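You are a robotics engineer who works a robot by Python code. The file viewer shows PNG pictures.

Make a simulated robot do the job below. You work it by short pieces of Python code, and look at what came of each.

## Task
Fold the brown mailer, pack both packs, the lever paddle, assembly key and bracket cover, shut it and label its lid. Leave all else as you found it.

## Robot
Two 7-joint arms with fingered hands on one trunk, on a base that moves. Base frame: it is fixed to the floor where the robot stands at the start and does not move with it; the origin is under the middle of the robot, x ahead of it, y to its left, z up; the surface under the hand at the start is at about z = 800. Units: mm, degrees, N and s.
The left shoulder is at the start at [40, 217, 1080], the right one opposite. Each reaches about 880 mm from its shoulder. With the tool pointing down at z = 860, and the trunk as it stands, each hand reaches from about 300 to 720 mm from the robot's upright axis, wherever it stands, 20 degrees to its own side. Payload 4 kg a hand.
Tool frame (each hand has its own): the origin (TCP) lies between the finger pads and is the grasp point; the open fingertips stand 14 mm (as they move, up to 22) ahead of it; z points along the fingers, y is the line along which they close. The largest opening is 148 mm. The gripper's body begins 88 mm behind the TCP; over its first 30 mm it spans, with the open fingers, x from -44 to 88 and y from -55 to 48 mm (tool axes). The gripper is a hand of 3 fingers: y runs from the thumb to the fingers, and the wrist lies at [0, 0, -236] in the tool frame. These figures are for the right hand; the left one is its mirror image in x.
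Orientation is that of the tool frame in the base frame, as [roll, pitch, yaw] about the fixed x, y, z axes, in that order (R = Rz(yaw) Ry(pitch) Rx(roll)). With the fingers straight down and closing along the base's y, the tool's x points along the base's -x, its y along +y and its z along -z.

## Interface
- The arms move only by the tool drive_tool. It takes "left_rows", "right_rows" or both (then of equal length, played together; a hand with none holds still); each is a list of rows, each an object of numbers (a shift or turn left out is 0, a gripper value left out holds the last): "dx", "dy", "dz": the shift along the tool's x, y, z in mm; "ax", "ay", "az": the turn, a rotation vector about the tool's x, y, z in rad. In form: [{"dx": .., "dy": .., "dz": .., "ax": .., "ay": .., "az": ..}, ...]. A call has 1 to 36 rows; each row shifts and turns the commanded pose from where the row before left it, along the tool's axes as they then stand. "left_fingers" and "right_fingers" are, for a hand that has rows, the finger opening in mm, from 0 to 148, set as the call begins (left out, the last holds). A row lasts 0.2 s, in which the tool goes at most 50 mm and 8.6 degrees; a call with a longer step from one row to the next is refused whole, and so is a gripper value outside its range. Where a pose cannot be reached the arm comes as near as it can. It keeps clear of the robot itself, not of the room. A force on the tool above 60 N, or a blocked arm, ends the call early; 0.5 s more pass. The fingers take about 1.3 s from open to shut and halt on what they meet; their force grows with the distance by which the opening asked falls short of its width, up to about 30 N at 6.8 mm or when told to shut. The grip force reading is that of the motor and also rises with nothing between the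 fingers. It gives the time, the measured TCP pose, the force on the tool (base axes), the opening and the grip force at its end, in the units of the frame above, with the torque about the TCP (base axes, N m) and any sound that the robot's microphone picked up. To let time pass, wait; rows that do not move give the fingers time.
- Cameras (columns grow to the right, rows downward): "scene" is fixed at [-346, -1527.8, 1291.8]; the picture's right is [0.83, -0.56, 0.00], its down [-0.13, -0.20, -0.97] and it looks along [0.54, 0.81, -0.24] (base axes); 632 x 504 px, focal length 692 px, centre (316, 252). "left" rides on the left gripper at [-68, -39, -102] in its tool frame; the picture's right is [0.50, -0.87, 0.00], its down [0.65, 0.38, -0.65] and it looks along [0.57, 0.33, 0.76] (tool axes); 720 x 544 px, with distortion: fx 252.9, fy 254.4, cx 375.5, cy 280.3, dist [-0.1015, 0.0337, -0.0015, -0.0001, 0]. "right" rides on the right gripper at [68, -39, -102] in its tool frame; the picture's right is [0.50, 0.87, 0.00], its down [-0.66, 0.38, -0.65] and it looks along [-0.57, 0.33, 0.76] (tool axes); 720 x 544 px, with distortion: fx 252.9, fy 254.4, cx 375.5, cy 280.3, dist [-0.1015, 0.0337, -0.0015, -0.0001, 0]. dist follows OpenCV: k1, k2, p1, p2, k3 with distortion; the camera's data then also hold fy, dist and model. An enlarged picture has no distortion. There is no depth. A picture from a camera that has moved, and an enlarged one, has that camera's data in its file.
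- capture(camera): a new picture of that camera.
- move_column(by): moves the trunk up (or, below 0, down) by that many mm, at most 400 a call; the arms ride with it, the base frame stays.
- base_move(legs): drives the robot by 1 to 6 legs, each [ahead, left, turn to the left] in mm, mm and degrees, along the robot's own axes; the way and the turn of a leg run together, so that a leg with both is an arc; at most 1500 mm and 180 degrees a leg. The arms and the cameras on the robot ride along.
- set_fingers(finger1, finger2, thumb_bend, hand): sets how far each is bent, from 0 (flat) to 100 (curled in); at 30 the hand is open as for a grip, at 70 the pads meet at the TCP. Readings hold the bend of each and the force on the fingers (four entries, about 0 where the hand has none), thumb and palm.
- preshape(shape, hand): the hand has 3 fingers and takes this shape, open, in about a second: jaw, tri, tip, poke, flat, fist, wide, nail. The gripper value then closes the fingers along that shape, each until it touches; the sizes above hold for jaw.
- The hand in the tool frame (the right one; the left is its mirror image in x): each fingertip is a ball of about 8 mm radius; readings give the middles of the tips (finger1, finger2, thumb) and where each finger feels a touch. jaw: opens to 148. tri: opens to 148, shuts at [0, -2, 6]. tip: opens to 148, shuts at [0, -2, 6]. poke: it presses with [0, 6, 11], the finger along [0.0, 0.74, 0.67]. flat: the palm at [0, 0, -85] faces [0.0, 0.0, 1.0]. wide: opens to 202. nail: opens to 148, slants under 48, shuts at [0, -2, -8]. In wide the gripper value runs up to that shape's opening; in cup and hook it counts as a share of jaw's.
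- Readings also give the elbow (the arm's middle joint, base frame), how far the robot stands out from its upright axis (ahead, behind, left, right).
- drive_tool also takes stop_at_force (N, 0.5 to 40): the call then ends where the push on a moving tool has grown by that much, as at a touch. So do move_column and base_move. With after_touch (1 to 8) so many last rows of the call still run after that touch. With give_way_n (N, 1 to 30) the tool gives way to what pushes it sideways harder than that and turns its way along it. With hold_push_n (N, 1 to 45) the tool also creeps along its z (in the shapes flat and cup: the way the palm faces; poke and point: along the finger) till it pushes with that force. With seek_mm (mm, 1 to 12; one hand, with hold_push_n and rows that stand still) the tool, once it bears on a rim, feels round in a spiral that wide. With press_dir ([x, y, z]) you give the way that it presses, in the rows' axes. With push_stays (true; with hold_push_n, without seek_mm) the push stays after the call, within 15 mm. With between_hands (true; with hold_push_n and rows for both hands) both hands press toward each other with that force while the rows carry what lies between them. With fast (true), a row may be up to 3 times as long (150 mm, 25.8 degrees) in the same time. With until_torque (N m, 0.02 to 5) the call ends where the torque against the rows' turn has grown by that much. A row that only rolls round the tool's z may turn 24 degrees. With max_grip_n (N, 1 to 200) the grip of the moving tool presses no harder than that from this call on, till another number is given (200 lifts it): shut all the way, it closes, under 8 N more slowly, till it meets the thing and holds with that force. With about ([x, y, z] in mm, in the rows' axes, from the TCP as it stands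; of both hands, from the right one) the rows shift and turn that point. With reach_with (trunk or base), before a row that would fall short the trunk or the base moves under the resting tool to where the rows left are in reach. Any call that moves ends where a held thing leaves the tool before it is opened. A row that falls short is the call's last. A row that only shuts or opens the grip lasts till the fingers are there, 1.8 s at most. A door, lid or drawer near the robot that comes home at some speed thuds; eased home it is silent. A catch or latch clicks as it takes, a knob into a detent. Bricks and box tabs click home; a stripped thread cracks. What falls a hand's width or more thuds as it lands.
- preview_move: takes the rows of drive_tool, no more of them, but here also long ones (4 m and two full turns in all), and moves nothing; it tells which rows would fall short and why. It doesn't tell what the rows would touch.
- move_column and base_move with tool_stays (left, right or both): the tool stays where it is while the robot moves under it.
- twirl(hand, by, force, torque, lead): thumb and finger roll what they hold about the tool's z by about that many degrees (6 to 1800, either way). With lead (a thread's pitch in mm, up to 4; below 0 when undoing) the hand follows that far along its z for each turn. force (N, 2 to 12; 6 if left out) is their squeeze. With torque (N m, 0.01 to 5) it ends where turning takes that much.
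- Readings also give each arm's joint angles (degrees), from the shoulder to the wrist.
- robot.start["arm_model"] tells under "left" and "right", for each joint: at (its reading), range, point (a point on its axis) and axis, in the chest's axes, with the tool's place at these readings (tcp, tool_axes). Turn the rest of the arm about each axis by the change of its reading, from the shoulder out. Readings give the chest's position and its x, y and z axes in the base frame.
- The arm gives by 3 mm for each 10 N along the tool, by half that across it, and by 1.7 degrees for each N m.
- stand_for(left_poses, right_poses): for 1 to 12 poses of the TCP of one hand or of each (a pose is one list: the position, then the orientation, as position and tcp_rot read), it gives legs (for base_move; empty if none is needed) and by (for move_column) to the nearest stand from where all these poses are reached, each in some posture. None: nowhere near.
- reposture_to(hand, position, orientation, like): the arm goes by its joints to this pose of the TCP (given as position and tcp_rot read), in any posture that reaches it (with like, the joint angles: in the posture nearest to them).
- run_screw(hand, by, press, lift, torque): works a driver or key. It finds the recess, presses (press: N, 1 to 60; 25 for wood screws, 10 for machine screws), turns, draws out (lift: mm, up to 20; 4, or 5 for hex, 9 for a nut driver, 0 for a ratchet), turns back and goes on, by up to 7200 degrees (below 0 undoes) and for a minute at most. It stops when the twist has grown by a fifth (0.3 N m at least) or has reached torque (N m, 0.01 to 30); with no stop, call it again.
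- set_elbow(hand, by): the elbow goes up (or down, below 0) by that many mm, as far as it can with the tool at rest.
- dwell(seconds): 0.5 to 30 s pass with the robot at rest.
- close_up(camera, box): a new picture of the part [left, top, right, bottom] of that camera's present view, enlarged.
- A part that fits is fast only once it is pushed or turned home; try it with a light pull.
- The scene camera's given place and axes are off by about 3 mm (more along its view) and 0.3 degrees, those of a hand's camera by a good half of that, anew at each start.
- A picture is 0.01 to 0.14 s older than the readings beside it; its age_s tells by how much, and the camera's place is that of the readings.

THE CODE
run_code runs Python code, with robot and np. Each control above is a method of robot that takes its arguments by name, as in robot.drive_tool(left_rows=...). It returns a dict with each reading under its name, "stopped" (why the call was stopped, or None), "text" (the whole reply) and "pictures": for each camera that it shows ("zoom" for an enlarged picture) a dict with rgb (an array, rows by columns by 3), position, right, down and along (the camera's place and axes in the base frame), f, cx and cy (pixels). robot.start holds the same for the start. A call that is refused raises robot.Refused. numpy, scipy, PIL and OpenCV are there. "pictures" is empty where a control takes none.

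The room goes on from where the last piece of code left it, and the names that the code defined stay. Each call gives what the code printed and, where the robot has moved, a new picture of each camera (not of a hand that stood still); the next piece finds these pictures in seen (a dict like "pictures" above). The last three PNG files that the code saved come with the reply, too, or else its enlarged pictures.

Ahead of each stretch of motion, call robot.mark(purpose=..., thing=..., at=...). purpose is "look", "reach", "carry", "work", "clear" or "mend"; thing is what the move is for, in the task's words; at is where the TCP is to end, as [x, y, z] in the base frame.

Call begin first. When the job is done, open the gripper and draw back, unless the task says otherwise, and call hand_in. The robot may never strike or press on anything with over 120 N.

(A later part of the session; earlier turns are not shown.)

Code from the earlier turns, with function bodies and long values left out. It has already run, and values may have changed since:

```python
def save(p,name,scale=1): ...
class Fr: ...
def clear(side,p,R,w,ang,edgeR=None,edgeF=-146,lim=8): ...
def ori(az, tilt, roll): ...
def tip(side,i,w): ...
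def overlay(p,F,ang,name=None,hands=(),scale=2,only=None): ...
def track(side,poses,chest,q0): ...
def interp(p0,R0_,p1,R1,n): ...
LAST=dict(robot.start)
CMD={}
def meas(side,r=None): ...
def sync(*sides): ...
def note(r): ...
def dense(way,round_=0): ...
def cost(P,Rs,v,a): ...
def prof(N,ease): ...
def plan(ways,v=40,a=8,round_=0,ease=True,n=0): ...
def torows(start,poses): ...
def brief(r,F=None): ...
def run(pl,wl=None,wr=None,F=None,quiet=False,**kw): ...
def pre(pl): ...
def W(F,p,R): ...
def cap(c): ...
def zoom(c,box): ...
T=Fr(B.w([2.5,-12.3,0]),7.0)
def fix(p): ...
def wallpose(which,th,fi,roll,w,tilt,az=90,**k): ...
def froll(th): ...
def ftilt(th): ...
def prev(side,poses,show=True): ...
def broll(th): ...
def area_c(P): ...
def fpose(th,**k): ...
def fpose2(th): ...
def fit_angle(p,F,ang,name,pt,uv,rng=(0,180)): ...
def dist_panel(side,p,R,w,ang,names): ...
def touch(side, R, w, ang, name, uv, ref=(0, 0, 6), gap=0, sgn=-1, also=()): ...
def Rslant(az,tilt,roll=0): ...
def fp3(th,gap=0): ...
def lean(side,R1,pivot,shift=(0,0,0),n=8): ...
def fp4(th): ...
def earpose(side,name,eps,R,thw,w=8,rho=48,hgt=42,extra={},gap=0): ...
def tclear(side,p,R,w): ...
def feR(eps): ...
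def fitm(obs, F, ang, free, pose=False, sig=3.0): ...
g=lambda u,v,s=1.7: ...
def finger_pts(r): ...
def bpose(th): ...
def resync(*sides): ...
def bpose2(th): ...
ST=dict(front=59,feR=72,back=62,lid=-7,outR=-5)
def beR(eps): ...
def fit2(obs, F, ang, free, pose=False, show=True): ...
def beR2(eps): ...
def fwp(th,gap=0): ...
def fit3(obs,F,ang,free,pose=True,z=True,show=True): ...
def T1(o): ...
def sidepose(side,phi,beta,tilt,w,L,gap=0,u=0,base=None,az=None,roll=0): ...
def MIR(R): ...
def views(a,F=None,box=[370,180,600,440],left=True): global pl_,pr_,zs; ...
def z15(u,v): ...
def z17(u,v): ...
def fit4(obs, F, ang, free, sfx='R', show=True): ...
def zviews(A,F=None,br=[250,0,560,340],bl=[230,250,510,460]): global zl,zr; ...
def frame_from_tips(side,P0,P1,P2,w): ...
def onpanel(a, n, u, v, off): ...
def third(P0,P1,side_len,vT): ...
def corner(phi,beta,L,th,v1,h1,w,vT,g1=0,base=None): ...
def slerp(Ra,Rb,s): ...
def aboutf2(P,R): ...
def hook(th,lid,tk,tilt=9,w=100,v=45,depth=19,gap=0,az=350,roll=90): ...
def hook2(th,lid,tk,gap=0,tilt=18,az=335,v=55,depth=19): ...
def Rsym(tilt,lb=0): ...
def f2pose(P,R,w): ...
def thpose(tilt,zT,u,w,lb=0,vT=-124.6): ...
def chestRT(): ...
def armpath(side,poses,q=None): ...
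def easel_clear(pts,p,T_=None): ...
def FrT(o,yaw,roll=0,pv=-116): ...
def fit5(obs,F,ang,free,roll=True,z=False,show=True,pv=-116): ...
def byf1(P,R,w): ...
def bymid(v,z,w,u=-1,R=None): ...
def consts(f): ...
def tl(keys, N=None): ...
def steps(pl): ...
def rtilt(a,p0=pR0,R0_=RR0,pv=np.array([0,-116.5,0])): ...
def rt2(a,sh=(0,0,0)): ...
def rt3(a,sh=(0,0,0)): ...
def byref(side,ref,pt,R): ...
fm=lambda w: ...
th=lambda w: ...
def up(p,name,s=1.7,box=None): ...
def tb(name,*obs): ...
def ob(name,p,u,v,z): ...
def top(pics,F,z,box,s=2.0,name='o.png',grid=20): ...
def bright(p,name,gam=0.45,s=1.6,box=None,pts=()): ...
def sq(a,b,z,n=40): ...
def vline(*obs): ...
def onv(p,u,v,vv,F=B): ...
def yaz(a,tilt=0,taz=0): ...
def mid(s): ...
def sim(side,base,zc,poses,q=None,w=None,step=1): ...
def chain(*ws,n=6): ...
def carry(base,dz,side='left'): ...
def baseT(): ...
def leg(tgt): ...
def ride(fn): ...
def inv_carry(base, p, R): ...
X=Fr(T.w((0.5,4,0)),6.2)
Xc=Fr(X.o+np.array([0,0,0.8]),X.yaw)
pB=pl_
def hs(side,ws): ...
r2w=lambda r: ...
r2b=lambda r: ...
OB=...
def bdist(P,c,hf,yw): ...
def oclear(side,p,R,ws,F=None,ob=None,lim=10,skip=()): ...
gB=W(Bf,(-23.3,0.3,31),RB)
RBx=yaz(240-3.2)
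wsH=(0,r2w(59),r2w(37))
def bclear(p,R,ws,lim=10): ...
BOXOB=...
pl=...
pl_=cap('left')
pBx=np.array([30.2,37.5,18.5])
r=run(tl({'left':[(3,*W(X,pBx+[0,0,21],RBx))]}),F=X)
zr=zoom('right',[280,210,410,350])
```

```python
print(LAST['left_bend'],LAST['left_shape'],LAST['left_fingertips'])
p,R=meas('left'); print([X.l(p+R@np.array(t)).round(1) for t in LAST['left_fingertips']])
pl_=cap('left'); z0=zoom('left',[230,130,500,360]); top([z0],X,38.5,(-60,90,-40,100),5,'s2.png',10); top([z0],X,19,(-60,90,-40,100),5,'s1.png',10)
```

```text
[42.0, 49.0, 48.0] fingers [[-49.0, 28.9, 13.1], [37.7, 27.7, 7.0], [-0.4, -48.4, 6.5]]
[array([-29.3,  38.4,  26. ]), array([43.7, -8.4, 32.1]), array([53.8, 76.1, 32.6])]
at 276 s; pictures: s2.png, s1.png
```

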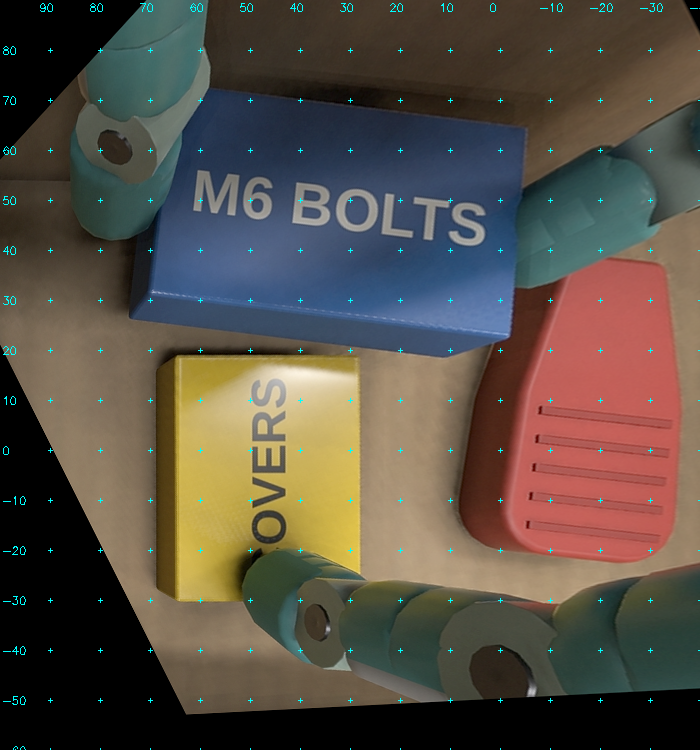

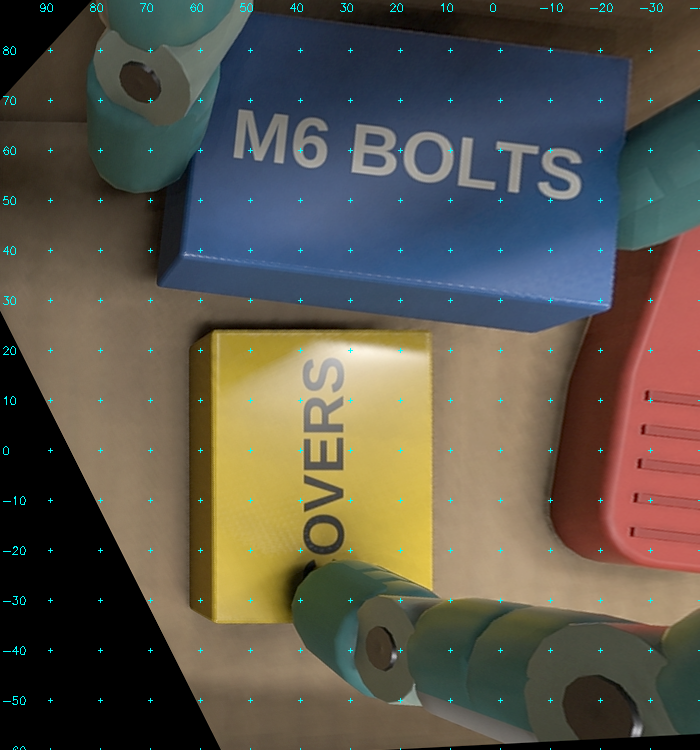

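```python
X=Fr(X.w((2.5,0,0)),X.yaw); Xc=Fr(X.o+np.array([0,0,0.8]),X.yaw)
RBx=yaz(236.8+6.5); pBx=np.array([26+2.4,27.3+2.2,18.5])
r=run(tl({'left':[(4,*W(X,pBx+[0,0,26],RBx))]}),F=X); print(r['left_fingertips'],r['left_bend'])
z0=zoom('left',[200,130,500,360]); top([z0],X,43.5,(-70,90,-40,100),5,'s2.png',10)
```

```text
t 276.6 stopped: None
  left pos [ 572.6 -341.2  844.4] box [25.18 28.95 44.4 ] err [-3.14 -0.9  -0.1 ] 0.2 F [0.2, 0.0, -1.0] T [0.02, -0.01, -0.02] w 77.3 g 10.3 ff [0.1, 10.3, 0.0, 0.0, 10.2, 0.1]
  right pos [ 520.7 -634.1 1088.5] box [ -58.05 -256.64  288.5 ] err [ 1.58 -1.65 -1.5 ] 0.4 F [0.7, 0.6, -0.7] T [0.03, -0.03, -0.01] w 68.8 g 0.1 ff [0.0, 0.0, 0.1, 0.0, 0.0, 0.1]
  | left_touch: [-, [36.1, 23.3, 7.2], [2.3, -44.2, 5.9]]
  | left joints allow a turn about the tool's z of: [280.0, -80.0]
[[-49.0, 28.9, 13.1], [37.7, 27.7, 7.0], [-0.4, -48.4, 6.5]] [42.0, 49.0, 48.0]
at 277 s; pictures: scene, left, s2.png
```

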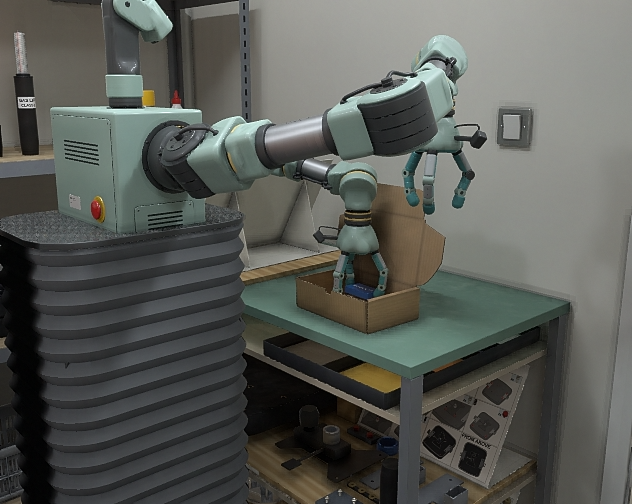

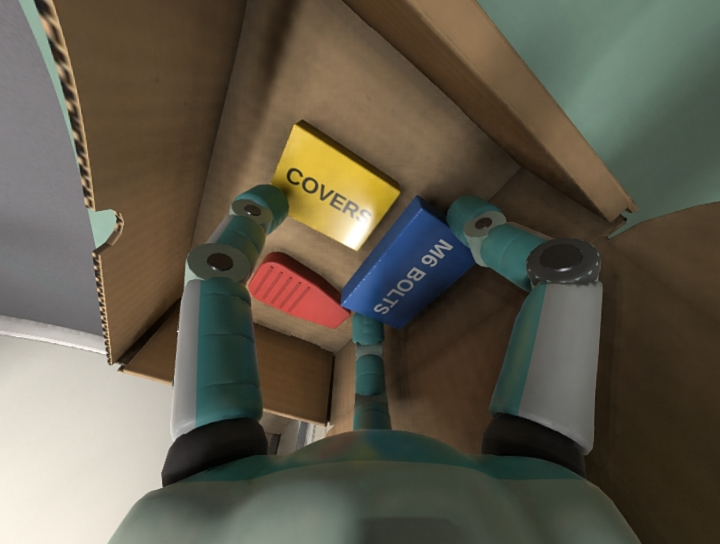

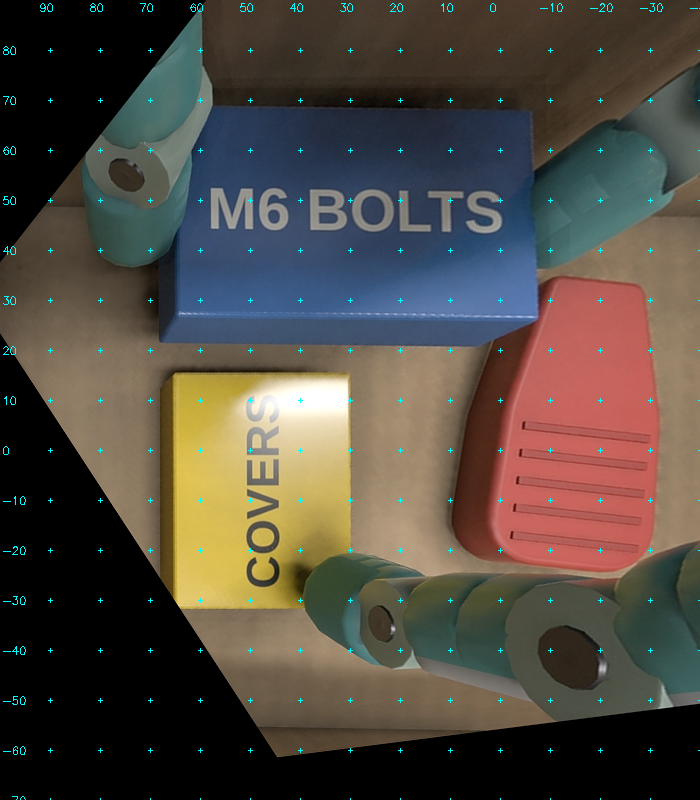

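```python
r=robot.set_fingers(finger1=30,hand='left'); note(r); print(r['left_fingertips'],r['left_bend'],r['left_finger forces'])
p,R=meas('left'); tp=[X.l(p+R@np.array(t)).round(1) for t in LAST['left_fingertips']]; print(tp)
z0=zoom('left',[150,130,500,360]); top([z0],X,43.5,(-70,90,-40,100),5,'s2.png',10)
```

```text
[[-70.0, 40.8, 7.8], [37.7, 27.7, 7.0], [-0.4, -48.4, 6.5]] [30.0, 49.0, 48.0] [0.0, 10.1, 0.0, 0.1, 9.9, 0.1]
[array([-55.8,  24.3,  36.5]), array([ 46.2, -12.6,  37. ]), array([46.5, 72.5, 37.6])]
at 278 s; pictures: scene, left, s2.png
```

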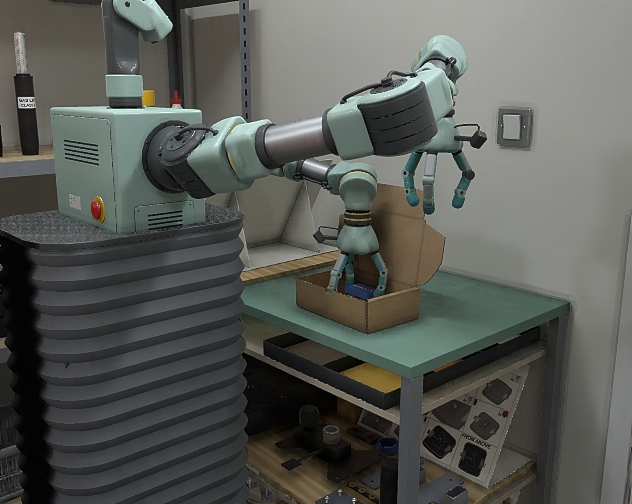

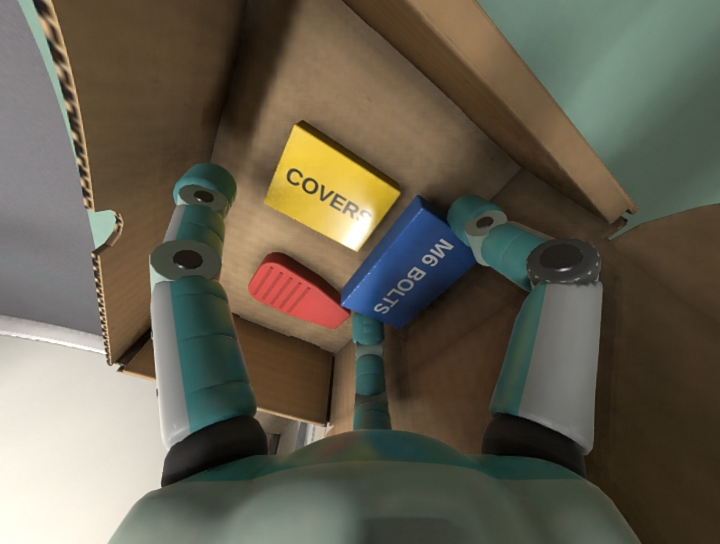

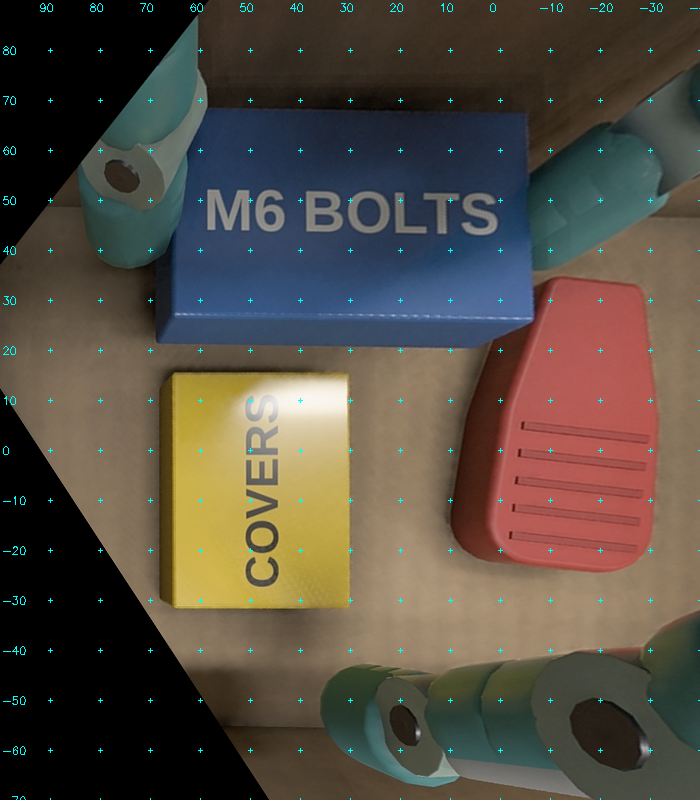

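```python
r=run(tl({'left':[(2,*W(X,pBx+[0,-1,13],RBx)),(5,*W(X,pBx+[-0.5,-1.5,1.5],RBx))]}),F=X); print(r['left_fingertips'])
r=robot.set_fingers(finger2=45,thumb_bend=45,hand='left'); note(r); brief(r,X); print(r['left_fingertips'])
zr=zoom('right',[280,210,410,350]); save(zr,'s2.png')
```

```text
t 279.0 stopped: None
  left pos [ 574.3 -344.3  819.6] box [26.53 25.68 19.6 ] err [-1.11 -2.45 -0.4 ] 0.2 F [0.0, 0.6, -0.1] T [-0.03, 0.0, 0.04] w 99.0 g 9.9 ff [0.0, 10.0, 0.1, 0.1, 10.1, 0.1]
  right pos [ 520.6 -633.9 1088.6] box [ -58.13 -256.43  288.6 ] err [ 1.48 -1.45 -1.4 ] 0.4 F [0.4, -0.7, 0.3] T [0.01, 0.01, -0.04] w 68.8 g 0.2 ff [0.1, 0.1, 0.0, 0.0, 0.1, 0.0]
  | left_touch: [-, [36.0, 22.9, 6.8], [2.4, -45.2, 6.3]]
  | left joints allow a turn about the tool's z of: [280.0, -80.0]
[[-70.0, 40.8, 7.8], [37.8, 26.4, 7.0], [0.1, -49.2, 7.3]]
t 280.4 stopped: None
  left pos [ 574.5 -344.   819.4] box [26.76 25.96 19.4 ] err [-0.91 -2.15 -0.6 ] 0.2 F [-0.4, -0.2, -1.0] T [0.02, -0.01, -0.01] w 102.0 g 0.1 ff [0.0, 0.0, 0.1, 0.0, 0.1, 0.0]
  right pos [ 520.7 -633.9 1088.5] box [ -58.03 -256.44  288.5 ] err [ 1.58 -1.45 -1.5 ] 0.4 F [-0.3, 0.3, -0.4] T [0.02, -0.01, 0.03] w 68.8 g 0.2 ff [0.1, 0.1, 0.1, 0.0, 0.1, 0.1]
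[[-70.0, 40.8, 7.8], [46.7, 26.9, 5.7], [-0.3, -52.8, 4.5]]
at 280 s; pictures: scene, left, s2.png
```

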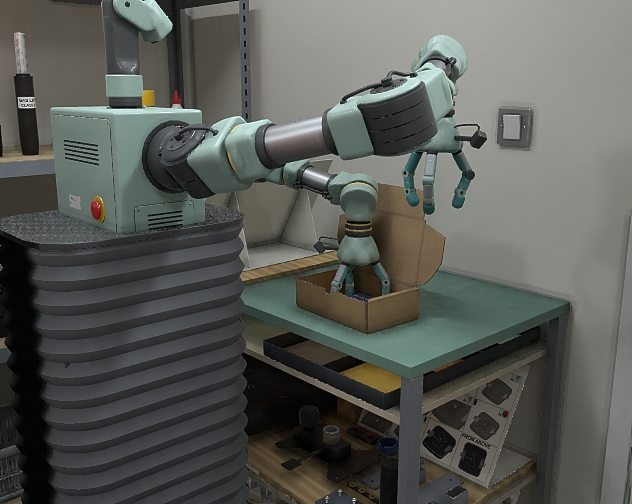

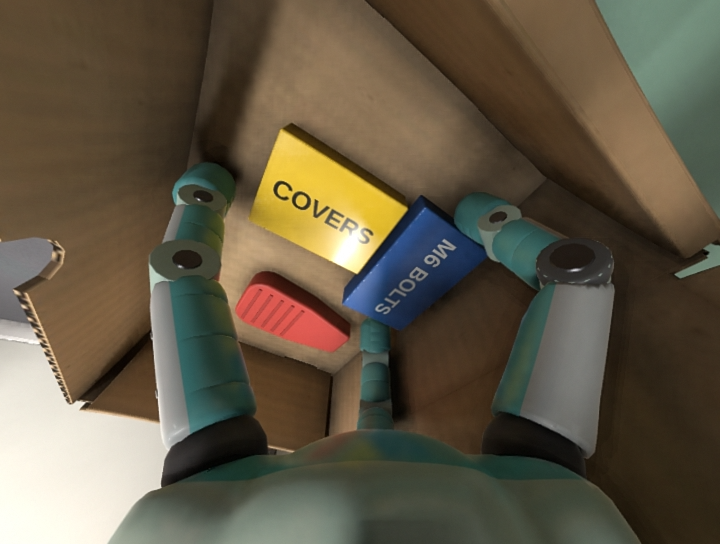

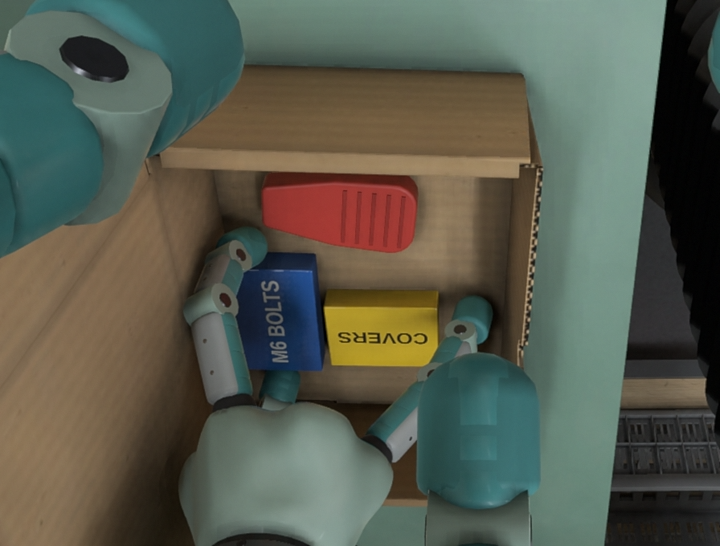

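```python
del OB['blue']; OB['cover']=((-90.5,686,26),(24.3,64,9.5),0)
Cf=Fr(T.w((-90.5,686,0)),7.3)
gC=W(Cf,(10.5,0,35),yaz(240)); print(oclear('left',*gC,(88,88,88),lim=15))
p0=X.l(CMD['left'][0])
full=tl({'left':[(3,*W(X,p0+[-2,0,45],RBx)),(6,*W(X,(12,45,140),yaz(242))),(12,*W(X,(-5,240,280),yaz(240))),(17,*W(T,(-10,430,338),yaz(240))),(21,*W(T,(-30,590,328),yaz(240))),(26,*W(T,(-65,672,190),yaz(240))),(30,gC[0]+[0,0,50],gC[1])]})
steps(full); pre(full); sim('left',baseT(),1165,full['left']+[gC],step=6)
```

```text
{'cover': (3.7, 'thd'), 'board': (5.5, 'f2d')}
left 30 max mm 46.3 max deg 0.5
30 rows; preview: every row is in reach
left fingertips at the last pose, as now bent (base frame): [[302.0, 282.0, 878.0], [415.0, 250.0, 879.0], [403.0, 342.0, 880.0]]
[31. 32. 28.] err 0 [  83.  -13. -102.   60. -118.   93.  109.] elbow [-71. 285. 322.] easel 97 rack 391
[ 12.  65. 165.] err 0 [  99.   -5.  -96.   77. -112.  103.  110.] elbow [-60. 334. 418.] easel 110 rack 391
[ -1. 279. 296.] err 0 [ 114.   27.  -94.  100. -105.  114.   95.] elbow [-107.  537.  506.] easel 157 rack 246
[-18. 518. 335.] err 0 [ 130.   55. -109.  100. -110.  125.   59.] elbow [-234.  684.  508.] easel 126 rack 99
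[-59. 664. 221.] err 0 [ 129.   77. -121.  103. -120.  118.   44.] elbow [-323.  749.  423.] easel 165 rack 34
[-80. 686.  35.] err 0 [ 106.   81. -127.  103. -116.   81.   59.] elbow [-331.  755.  372.] easel 95 rack 28
[-80. 686.  35.] err 0 [ 106.   81. -127.  103. -116.   81.   59.] elbow [-331.  755.  372.] easel 95 rack 28
  min easel 95 min rack 25 max err 0
at 280 s; pictures: scene
```

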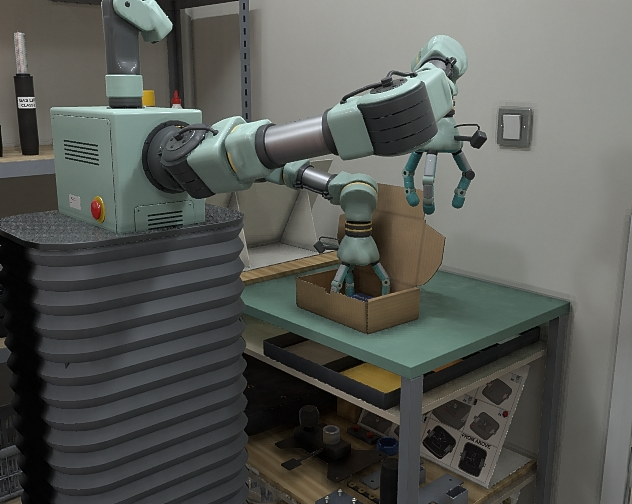

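```python
robot.mark(purpose='reach',thing='bracket cover',at=list(gC[0]))
r=run(full,F=Cf); print(T.l(np.array(LAST['left_elbow'])).round(),LAST['left_joint angles'])
pl_=cap('left'); top([pB,pl_],T,34,(-140,-40,600,770),3.6,'s1.png',10)
zr=zoom('right',[280,210,410,350]); top([zr],X,18.5,(-90,90,-120,120),3.5,'s2.png',10)
```

```text
t 287.5 stopped: None
  left pos [381.9 291.6 882.9] box [ 6.91 -2.16 82.9 ] err [-3.29 -2.59 -2.1 ] 0.2 F [-0.3, 0.5, 0.2] T [-0.03, 0.0, 0.01] w 102.4 g 0.0 ff [0.0, 0.0, 0.0, 0.0, 0.0, 0.1]
  right pos [ 519.5 -630.  1089.6] box [  26.29 -933.77  289.6 ] err [ 0.38  2.45 -0.4 ] 0.3 F [-0.3, 0.0, 0.1] T [0.02, 0.01, 0.02] w 68.8 g 0.0 ff [0.0, 0.0, 0.0, 0.0, 0.1, 0.0]
  | left joints allow a turn about the tool's z of: [230.0, -110.0]
[-348.  762.  375.] [109.3, 83.9, -120.4, 107.2, -119.5, 94.1, 54.8]
at 287 s; pictures: scene, left, s1.png, s2.png
```

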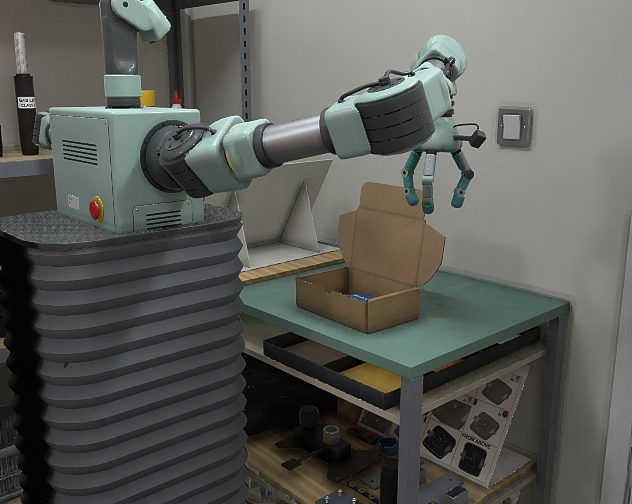

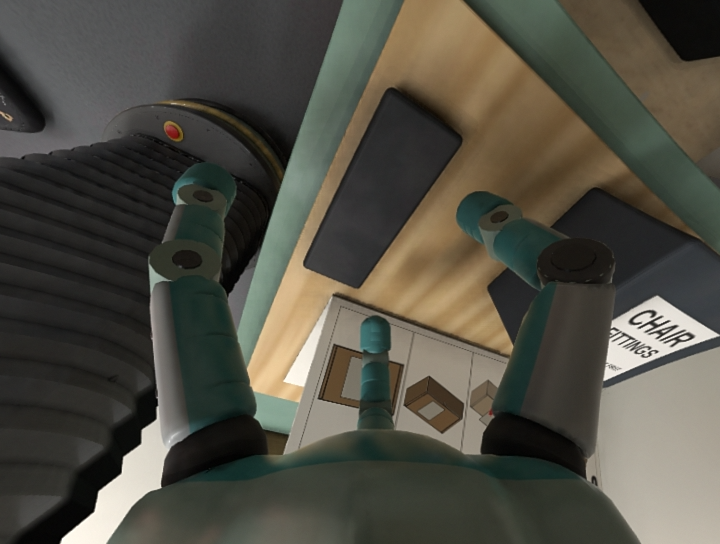

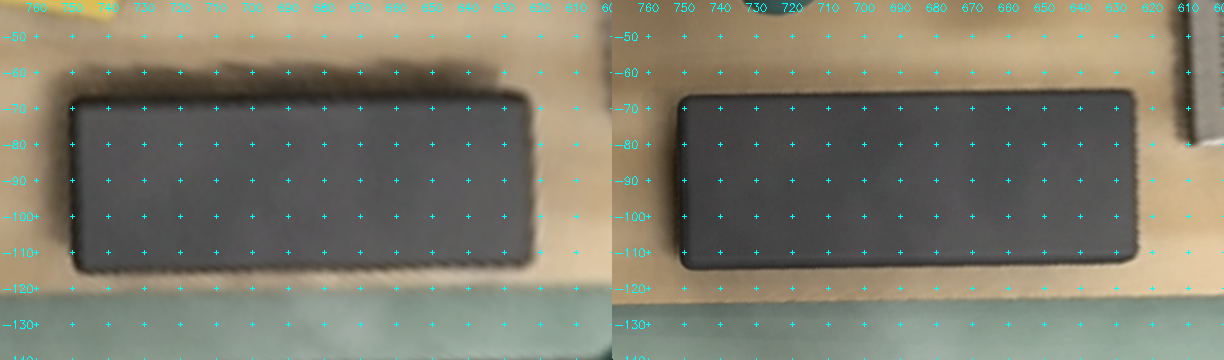

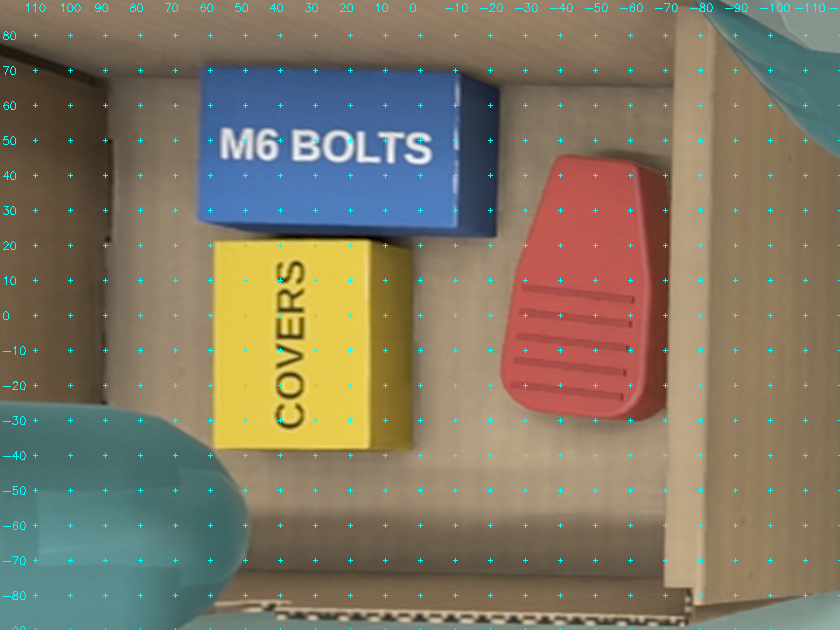

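```python
sync('left')
Cf=Fr(T.w((-89.5,687.5,0)),7.7)
gC=W(Cf,(10.3,0,34),yaz(240))
r=run(tl({'left':[(2,gC[0]+[0,0,34],gC[1]),(6,*gC)]}),wl=86,F=Cf,max_grip_n=14); print(r['left_fingertips'],r['left_shape'])
if max(r['left_finger forces'])<0.6 and np.linalg.norm(r['left_ft_force'])<3:
    r=run(tl({'left':[(3,*gC)]}),wl=45,F=Cf); print(r['left_fingertips'])
    p,R=meas('left'); print([Cf.l(p+R@np.array(t)).round(1) for t in r['left_fingertips']])
```

```text
t 289.2 stopped: None
  left pos [387.8 298.6 837.2] box [12.66  2.45 37.2 ] err [2.01 2.75 3.2 ] 0.5 F [-0.2, -0.3, -0.2] T [-0.01, 0.0, -0.03] w 84.7 g 0.1 ff [0.1, 0.1, 0.1, 0.0, 0.0, 0.0]
  right pos [ 519.4 -630.  1089.6] box [  18.65 -935.41  289.6 ] err [ 0.28  2.45 -0.4 ] 0.3 F [0.2, 0.2, -0.5] T [0.0, -0.03, -0.01] w 68.8 g 0.1 ff [0.0, 0.0, 0.1, 0.0, 0.0, 0.0]
  | left joints allow a turn about the tool's z of: [230.0, -110.0]
[[-42.7, 25.3, 5.5], [43.7, 24.4, 6.5], [-0.1, -50.0, 5.7]] wide
t 290.7 stopped: None
  left pos [387.8 298.6 837.1] box [12.66  2.45 37.1 ] err [2.01 2.75 3.1 ] 0.5 F [-0.5, -0.4, -0.1] T [-0.01, 0.01, -0.04] w 56.8 g 14.4 ff [17.8, 7.9, 0.1, 0.0, 9.9, 0.1]
  right pos [ 519.5 -629.9 1089.6] box [  18.77 -935.32  289.6 ] err [ 0.38  2.55 -0.4 ] 0.3 F [1.0, -0.5, 0.6] T [0.03, -0.01, 0.01] w 68.8 g 0.0 ff [0.0, 0.1, 0.0, 0.1, 0.1, 0.1]
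  | left_touch: [[-33.3, 20.8, 6.7], [20.4, 13.4, 4.1], [-3.8, -29.5, 3.7]]
  | left joints allow a turn about the tool's z of: [230.0, -110.0]
[[-37.7, 22.6, 6.3], [25.8, 11.1, 3.9], [-0.7, -31.8, 3.6]]
[array([-31.3,   1.6,  30.7]), array([ 29.5, -20. ,  33.1]), array([27.9, 30.4, 33.7])]
at 291 s; pictures: scene, left
```

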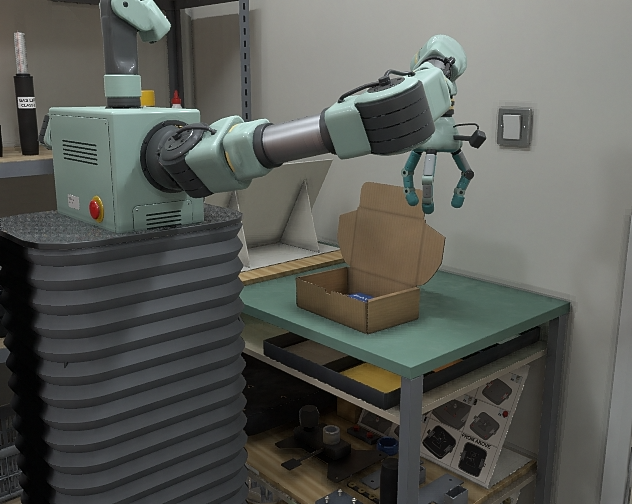

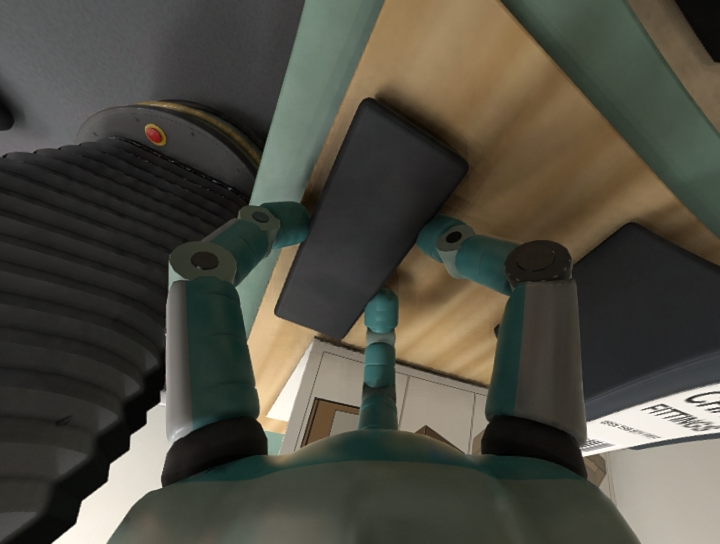

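```python
pC=pl_; pl_=cap('left')
top([pC,pl_],Cf,36,(-50,50,-80,80),3.8,'s1.png',10)
z0=zoom('left',[250,80,490,360]); bright(z0,'s2.png',0.5,1.4)
```

```text
at 291 s; pictures: s1.png, s2.png
```

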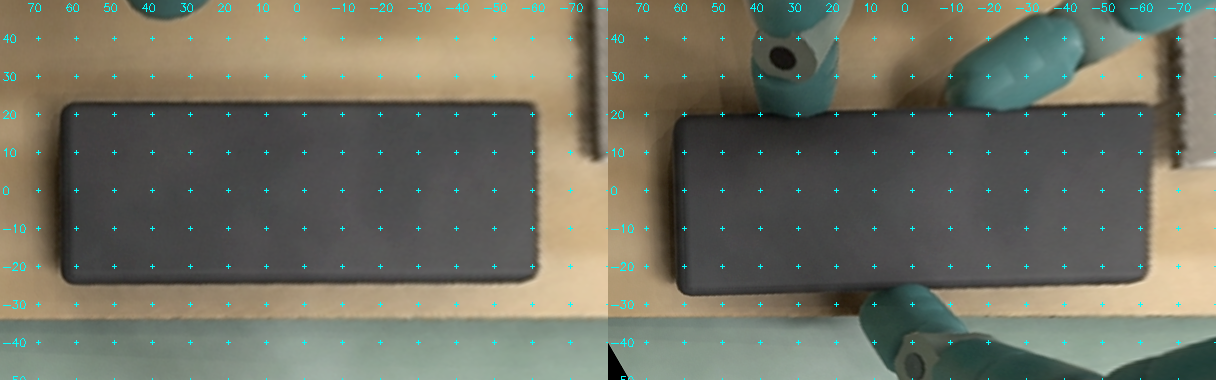

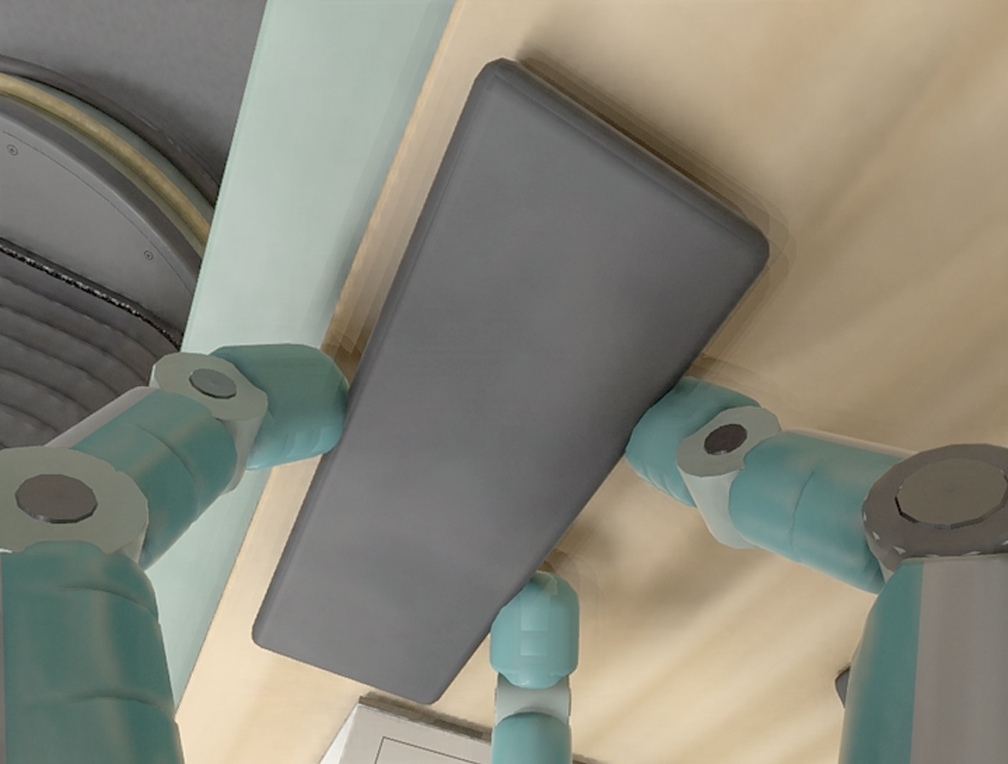

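```python
RC=yaz(240-1.3); pC_=np.array([27.5,16,41.])
print(clear('left',pC_,RC,80,ST,lim=15))
CMD['left']=(CMD['left'][0]+np.array([1.0,1.5,1.5]),CMD['left'][1])
pl=tl({'left':[(3,*W(T,(-76,688,92),yaz(240.5))),(7,*W(T,(-62,672,215),yaz(240))),(11,*W(T,(-30,585,335),yaz(240))),(15,*W(T,(-10,430,345),yaz(240))),(20,*W(X,(-5,245,295),RC)),(26,*W(X,(18,35,140),RC)),(31,*W(X,pC_+[0,0,12],RC))]})
steps(pl); pre(pl); sim('left',baseT(),1165,pl['left'],step=8)
print([ (i,X.l(p).round().tolist(),c) for i,(p,R) in enumerate(pl['left']) for c in [clear('left',X.l(p),X.R.T@R,65,ST,lim=15)] if c])
print([X.l(p).round().tolist() for p,R in pl['left'][24:]])
```

```text
{'back': (7.8, 'thm'), 'lid': (5.4, 'thp')}
left 31 max mm 52.5 max deg 0.6
31 rows; preview: every row is in reach
left fingertips at the last pose, as now bent (base frame): [[533.0, -358.0, 848.0], [595.0, -375.0, 850.0], [590.0, -325.0, 850.0]]
[-78. 689.  45.] err 0 [ 103.   81. -121.  103. -117.   85.   57.] elbow [-334.  756.  369.] easel 102 rack 27
[-47. 639. 288.] err 0 [ 130.   71. -113.   99. -122.  130.   40.] elbow [-299.  736.  450.] easel 176 rack 47
[ -5. 356. 334.] err 0 [ 117.   37.  -91.  101. -110.  125.   81.] elbow [-139.  593.  507.] easel 133 rack 190
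[ 19.  54. 164.] err 0 [  95.   -7.  -91.   72. -119.  109.  103.] elbow [-60. 322. 399.] easel 104 rack 391
[31. 20. 53.] err 0 [  83.  -15.  -96.   59. -124.  100.  101.] elbow [-74. 276. 324.] easel 105 rack 391
  min easel 100 min rack 25 max err 0
[(28, [25.0, 19.0, 74.0], {'lid': (14.1, 'thp')}), (29, [27.0, 17.0, 59.0], {'lid': (10.4, 'thp')}), (30, [27.0, 16.0, 53.0], {'back': (14.4, 'thm'), 'lid': (8.9, 'thp')})]
[[15.0, 50.0, 164.0], [18.0, 35.0, 140.0], [21.0, 29.0, 118.0], [23.0, 24.0, 94.0], [25.0, 19.0, 74.0], [27.0, 17.0, 59.0], [27.0, 16.0, 53.0]]
at 291 s; pictures: scene
```

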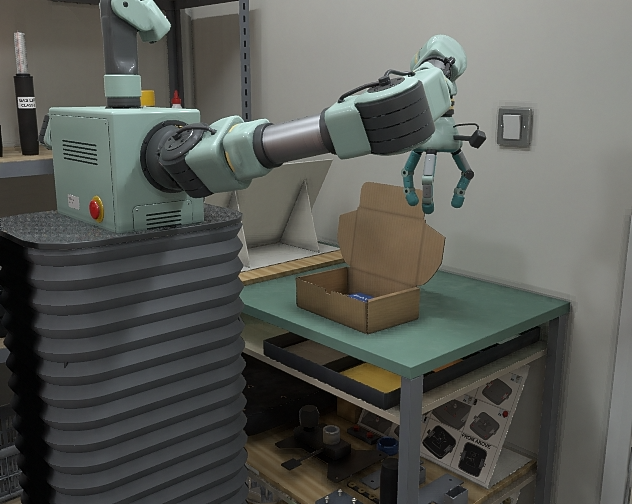

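```python
import inspect
R0=CMD['left'][1]
RCw=X.R@RC
pl=tl({'left':[(3,T.w((-76,688,92)),R0),(7,T.w((-62,672,215)),R0),(11,T.w((-30,585,335)),R0),(15,T.w((-10,430,345)),R0),(21,X.w((-5,245,295)),RCw),(28,X.w((18,35,140)),RCw),(33,X.w(pC_+[0,0,12]),RCw)]})
steps(pl); pre(pl)
q=sim('left',(-455,183,-0.2),1165,pl['left'],step=3)
for p,R in pl['left'][:16]: print(T.l(p).round(0), oclear('left',p,R,(45,45,45),skip=('cover',)) if False else '')
```

```text
left 33 max mm 44.5 max deg 0.7
33 rows; preview: every row is in reach
left fingertips at the last pose, as now bent (base frame): [[533.0, -358.0, 848.0], [596.0, -375.0, 850.0], [590.0, -325.0, 850.0]]
[-78. 689.  45.] err 0 [ 103.   81. -121.  103. -117.   85.   57.] elbow [-334.  756.  369.] easel 102 rack 27
[-74. 686. 119.] err 0 [ 112.   83. -118.  104. -120.  102.   50.] elbow [-343.  758.  381.] easel 136 rack 25
[-62. 672. 215.] err 0 [ 123.   79. -114.  102. -123.  120.   42.] elbow [-327.  752.  410.] easel 170 rack 31
[-38. 613. 319.] err 0 [ 132.   67. -111.   97. -121.  134.   42.] elbow [-281.  723.  472.] easel 172 rack 60
[-18. 511. 342.] err 0 [ 126.   55. -102.  100. -115.  131.   58.] elbow [-224.  682.  498.] easel 130 rack 101
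[ -7. 397. 343.] err 0 [ 119.   42.  -93.  101. -110.  128.   76.] elbow [-161.  620.  509.] easel 125 rack 163
[ -2. 307. 319.] err 0 [ 113.   31.  -89.  100. -110.  123.   88.] elbow [-114.  558.  499.] easel 150 rack 225
[  4. 216. 280.] err 0 [ 107.   18.  -87.   95. -113.  119.   97.] elbow [-76. 481. 476.] easel 130 rack 302
[ 13. 106. 211.] err 0 [ 100.    1.  -89.   83. -117.  113.  103.] elbow [-56. 376. 430.] easel 100 rack 391
[ 21.  39. 140.] err 0 [  92.  -10.  -92.   69. -121.  107.  102.] elbow [-62. 305. 382.] easel 105 rack 391
[29. 23. 74.] err 0 [  85.  -14.  -95.   61. -123.  102.  102.] elbow [-70. 283. 338.] easel 103 rack 391
[31. 20. 53.] err 0 [  83.  -15.  -96.   59. -124.  100.  101.] elbow [-74. 277. 324.] easel 104 rack 391
  min easel 100 min rack 25 max err 0
[-78. 689.  45.] 
[-77. 689.  67.] 
[-76. 688.  92.] 
[-74. 686. 119.] 
[-71. 683. 150.] 
[-67. 678. 183.] 
[-62. 672. 215.] 
[-55. 660. 250.] 
[-47. 639. 288.] 
[-38. 613. 319.] 
[-30. 585. 335.] 
[-24. 552. 339.] 
[-18. 511. 342.] 
[-14. 468. 344.] 
[-10. 430. 345.] 
[ -7. 397. 343.]
at 291 s; pictures: scene
```

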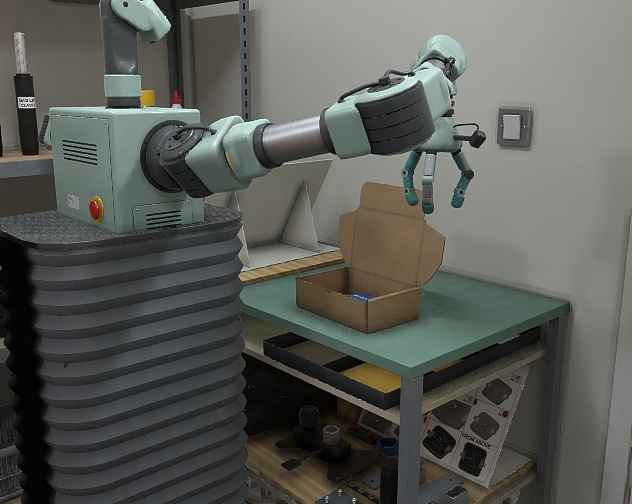

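```python
robot.mark(purpose='carry',thing='bracket cover',at=[float(x) for x in X.w(pC_)])
r=run(pl,F=X)
```

```text
t 298.5 stopped: None
  left pos [ 577.4 -353.9  854.2] box [28.58 15.8  54.2 ] err [ 1.09 -0.08  1.2 ] 0.4 F [0.2, -0.4, -1.4] T [0.02, -0.01, -0.02] w 56.3 g 13.5 ff [17.9, 8.9, 0.0, 0.1, 8.9, 0.0]
  right pos [ 519.4 -632.1 1087.9] box [ -59.13 -254.51  287.9 ] err [ 0.28  0.35 -2.1 ] 0.4 F [-0.2, 0.6, -0.5] T [0.03, -0.03, 0.02] w 68.8 g 0.0 ff [0.0, 0.1, 0.0, 0.0, 0.0, 0.1]
  | left_touch: [[-33.4, 19.9, 6.0], [20.1, 14.3, 3.5], [-4.2, -26.8, 3.5]]
  | left joints allow a turn about the tool's z of: [280.0, -80.0]
at 298 s; pictures: scene, left
```

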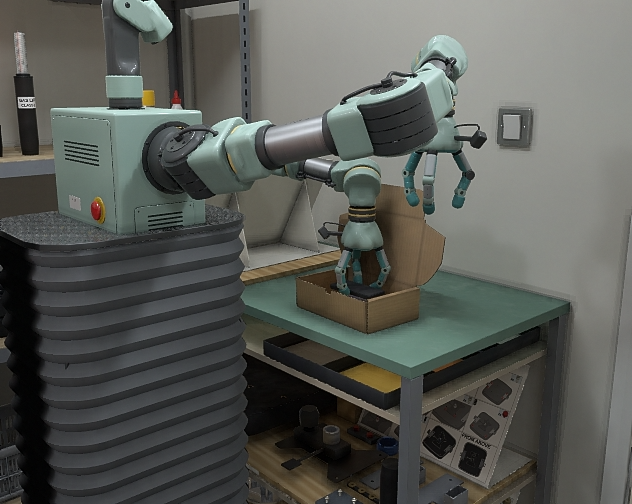

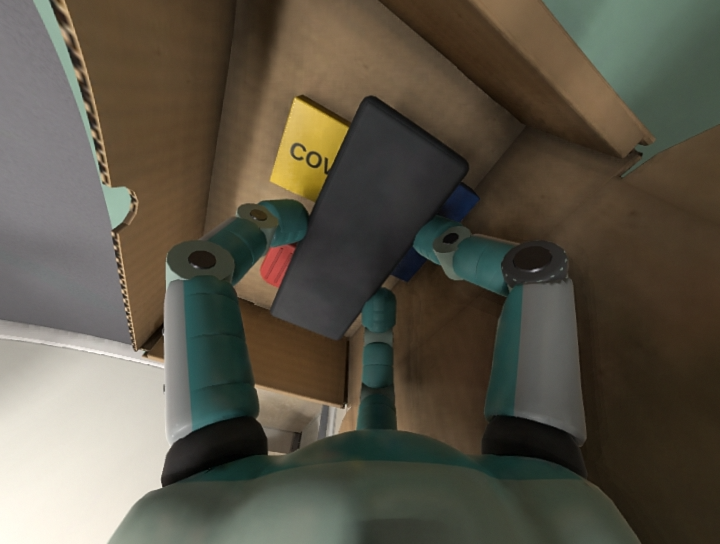

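```python
pL=seen['left']
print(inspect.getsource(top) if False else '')
top([pL],X,53,(-90,90,-120,120),s=3.0,name='o1.png')
top([pL],X,19,(-90,90,-120,120),s=3.0,name='o2.png')
z=zoom('right',[280,210,410,350])
```

```text
at 298 s; pictures: o1.png, o2.png
```

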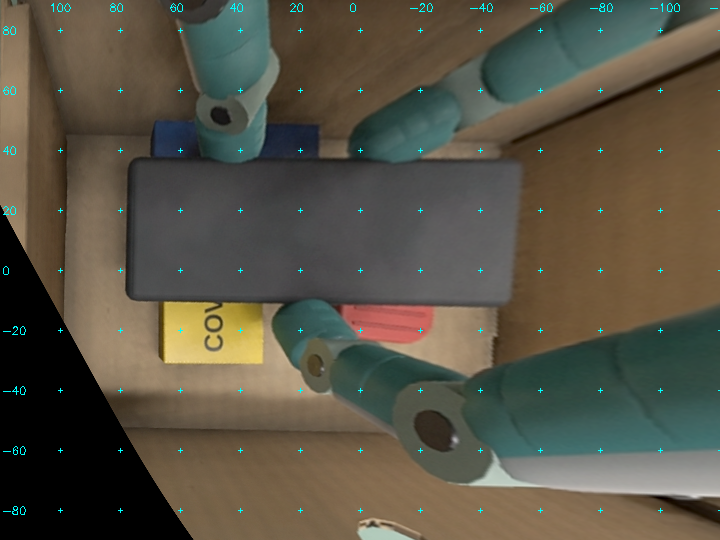

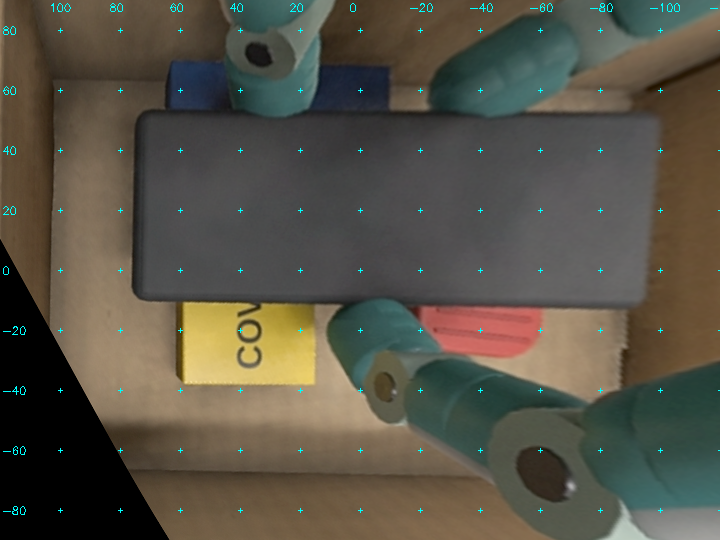

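```python
pl=tl({'left':[(5,X.w(pC_+[0,0,-3]),RCw)]})
r=run(pl,F=X,stop_at_force=3)
```

```text
t 299.9 stopped: None
  left pos [ 576.8 -354.4  839.7] box [27.93 15.37 39.7 ] err [ 0.49 -0.58  1.7 ] 0.3 F [-0.4, -0.5, 0.5] T [0.01, 0.0, -0.04] w 56.3 g 14.3 ff [18.0, 9.0, 0.0, 0.0, 8.8, 0.1]
  right pos [ 519.4 -632.1 1087.9] box [ -59.13 -254.51  287.9 ] err [ 0.28  0.35 -2.1 ] 0.4 F [-0.2, -0.3, 0.1] T [0.01, -0.01, 0.0] w 68.8 g 0.1 ff [0.0, 0.0, 0.0, 0.1, 0.0, 0.0]
  | left_touch: [[-33.6, 19.7, 5.6], [20.1, 14.3, 3.9], [-4.1, -26.6, 4.2]]
  | left joints allow a turn about the tool's z of: [280.0, -80.0]
at 300 s; pictures: scene, left
```

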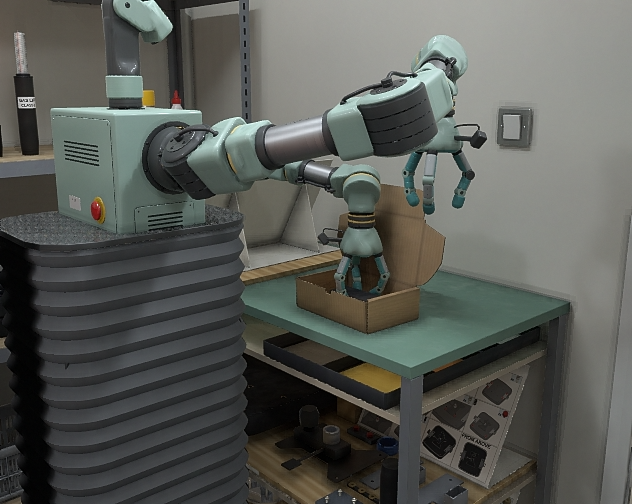

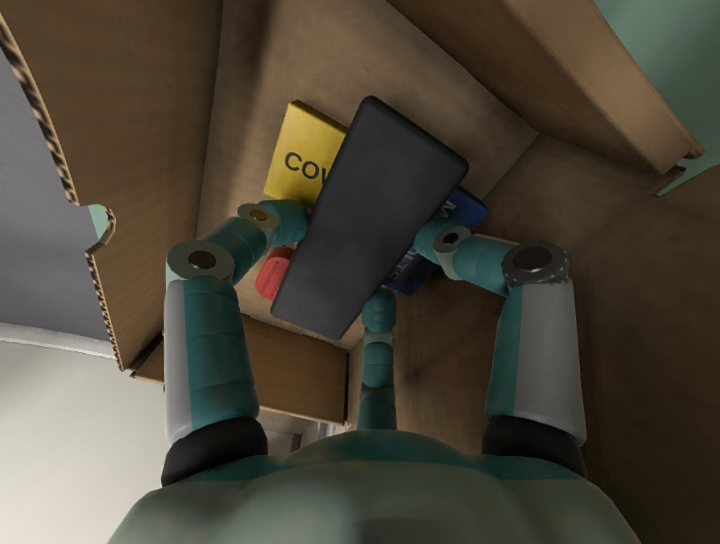

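```python
print(BOXOB)
print(baseT())
K2=(-452,215,-24)
RK=T.R@yaz(210,4,20)
print(np.round(yaz(210,4,20),2))
for w in (70,76,80): print(w,bclear(np.array([28,15.4,39.7]),RC,(w,w,w),lim=20))
```

```text
{'back': ((77, 0, 34), (4.4, 112, 34), 0), 'lid': ((82, 0, 130), (3, 163, 70), 0), 'front': ((-79, 0, 34), (4, 112, 34), 0), 'L': ((0, 112, 34), (75, 5, 35), 0), 'R': ((0, -112, 34), (75, 5, 35), 0), 'yellow': ((-7, 36, 10.5), (30, 22.3, 8), 0), 'paddle': ((10, -47, 10), (37, 19, 7), -6)}
(np.float64(-454.9648605675516), np.float64(183.2085567741289), -0.09999999999999964)
[[-0.13  0.99  0.07]
 [ 0.99  0.13  0.02]
 [ 0.01  0.07 -1.  ]]
70 {'back': (6.6, 'thm'), 'lid': (3.0, 'body'), 'yellow': (7.2, 'f1d'), 'paddle': (11.3, 'f2d')}
76 {'back': (5.7, 'thm'), 'lid': (3.0, 'body'), 'yellow': (7.2, 'f1d'), 'paddle': (10.2, 'f2d')}
80 {'back': (5.0, 'thm'), 'lid': (3.0, 'body'), 'yellow': (7.2, 'f1d'), 'paddle': (9.7, 'f2d')}
at 300 s; pictures: none, as the robot has not moved
```

```python
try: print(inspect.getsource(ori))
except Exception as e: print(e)
for a in [(210,0,0),(210,4,0),(210,4,20),(238.7,0,0),(210,0,20)]:
    R=yaz(*a); print(a,np.round(R[:,1],2),np.round(R[:,2],3),round(np.degrees(np.arctan2(R[1,1],R[0,1]))%360,1))
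print(np.round(T.R,3))
```

```text
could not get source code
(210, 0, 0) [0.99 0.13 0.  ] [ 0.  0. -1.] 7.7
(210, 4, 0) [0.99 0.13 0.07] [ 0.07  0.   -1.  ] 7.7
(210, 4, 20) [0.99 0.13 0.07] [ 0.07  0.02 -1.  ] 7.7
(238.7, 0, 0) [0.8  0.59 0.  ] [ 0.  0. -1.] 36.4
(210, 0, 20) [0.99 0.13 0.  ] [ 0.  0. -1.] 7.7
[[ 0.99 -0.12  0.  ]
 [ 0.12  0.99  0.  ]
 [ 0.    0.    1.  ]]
at 300 s; pictures: none, as the robot has not moved
```

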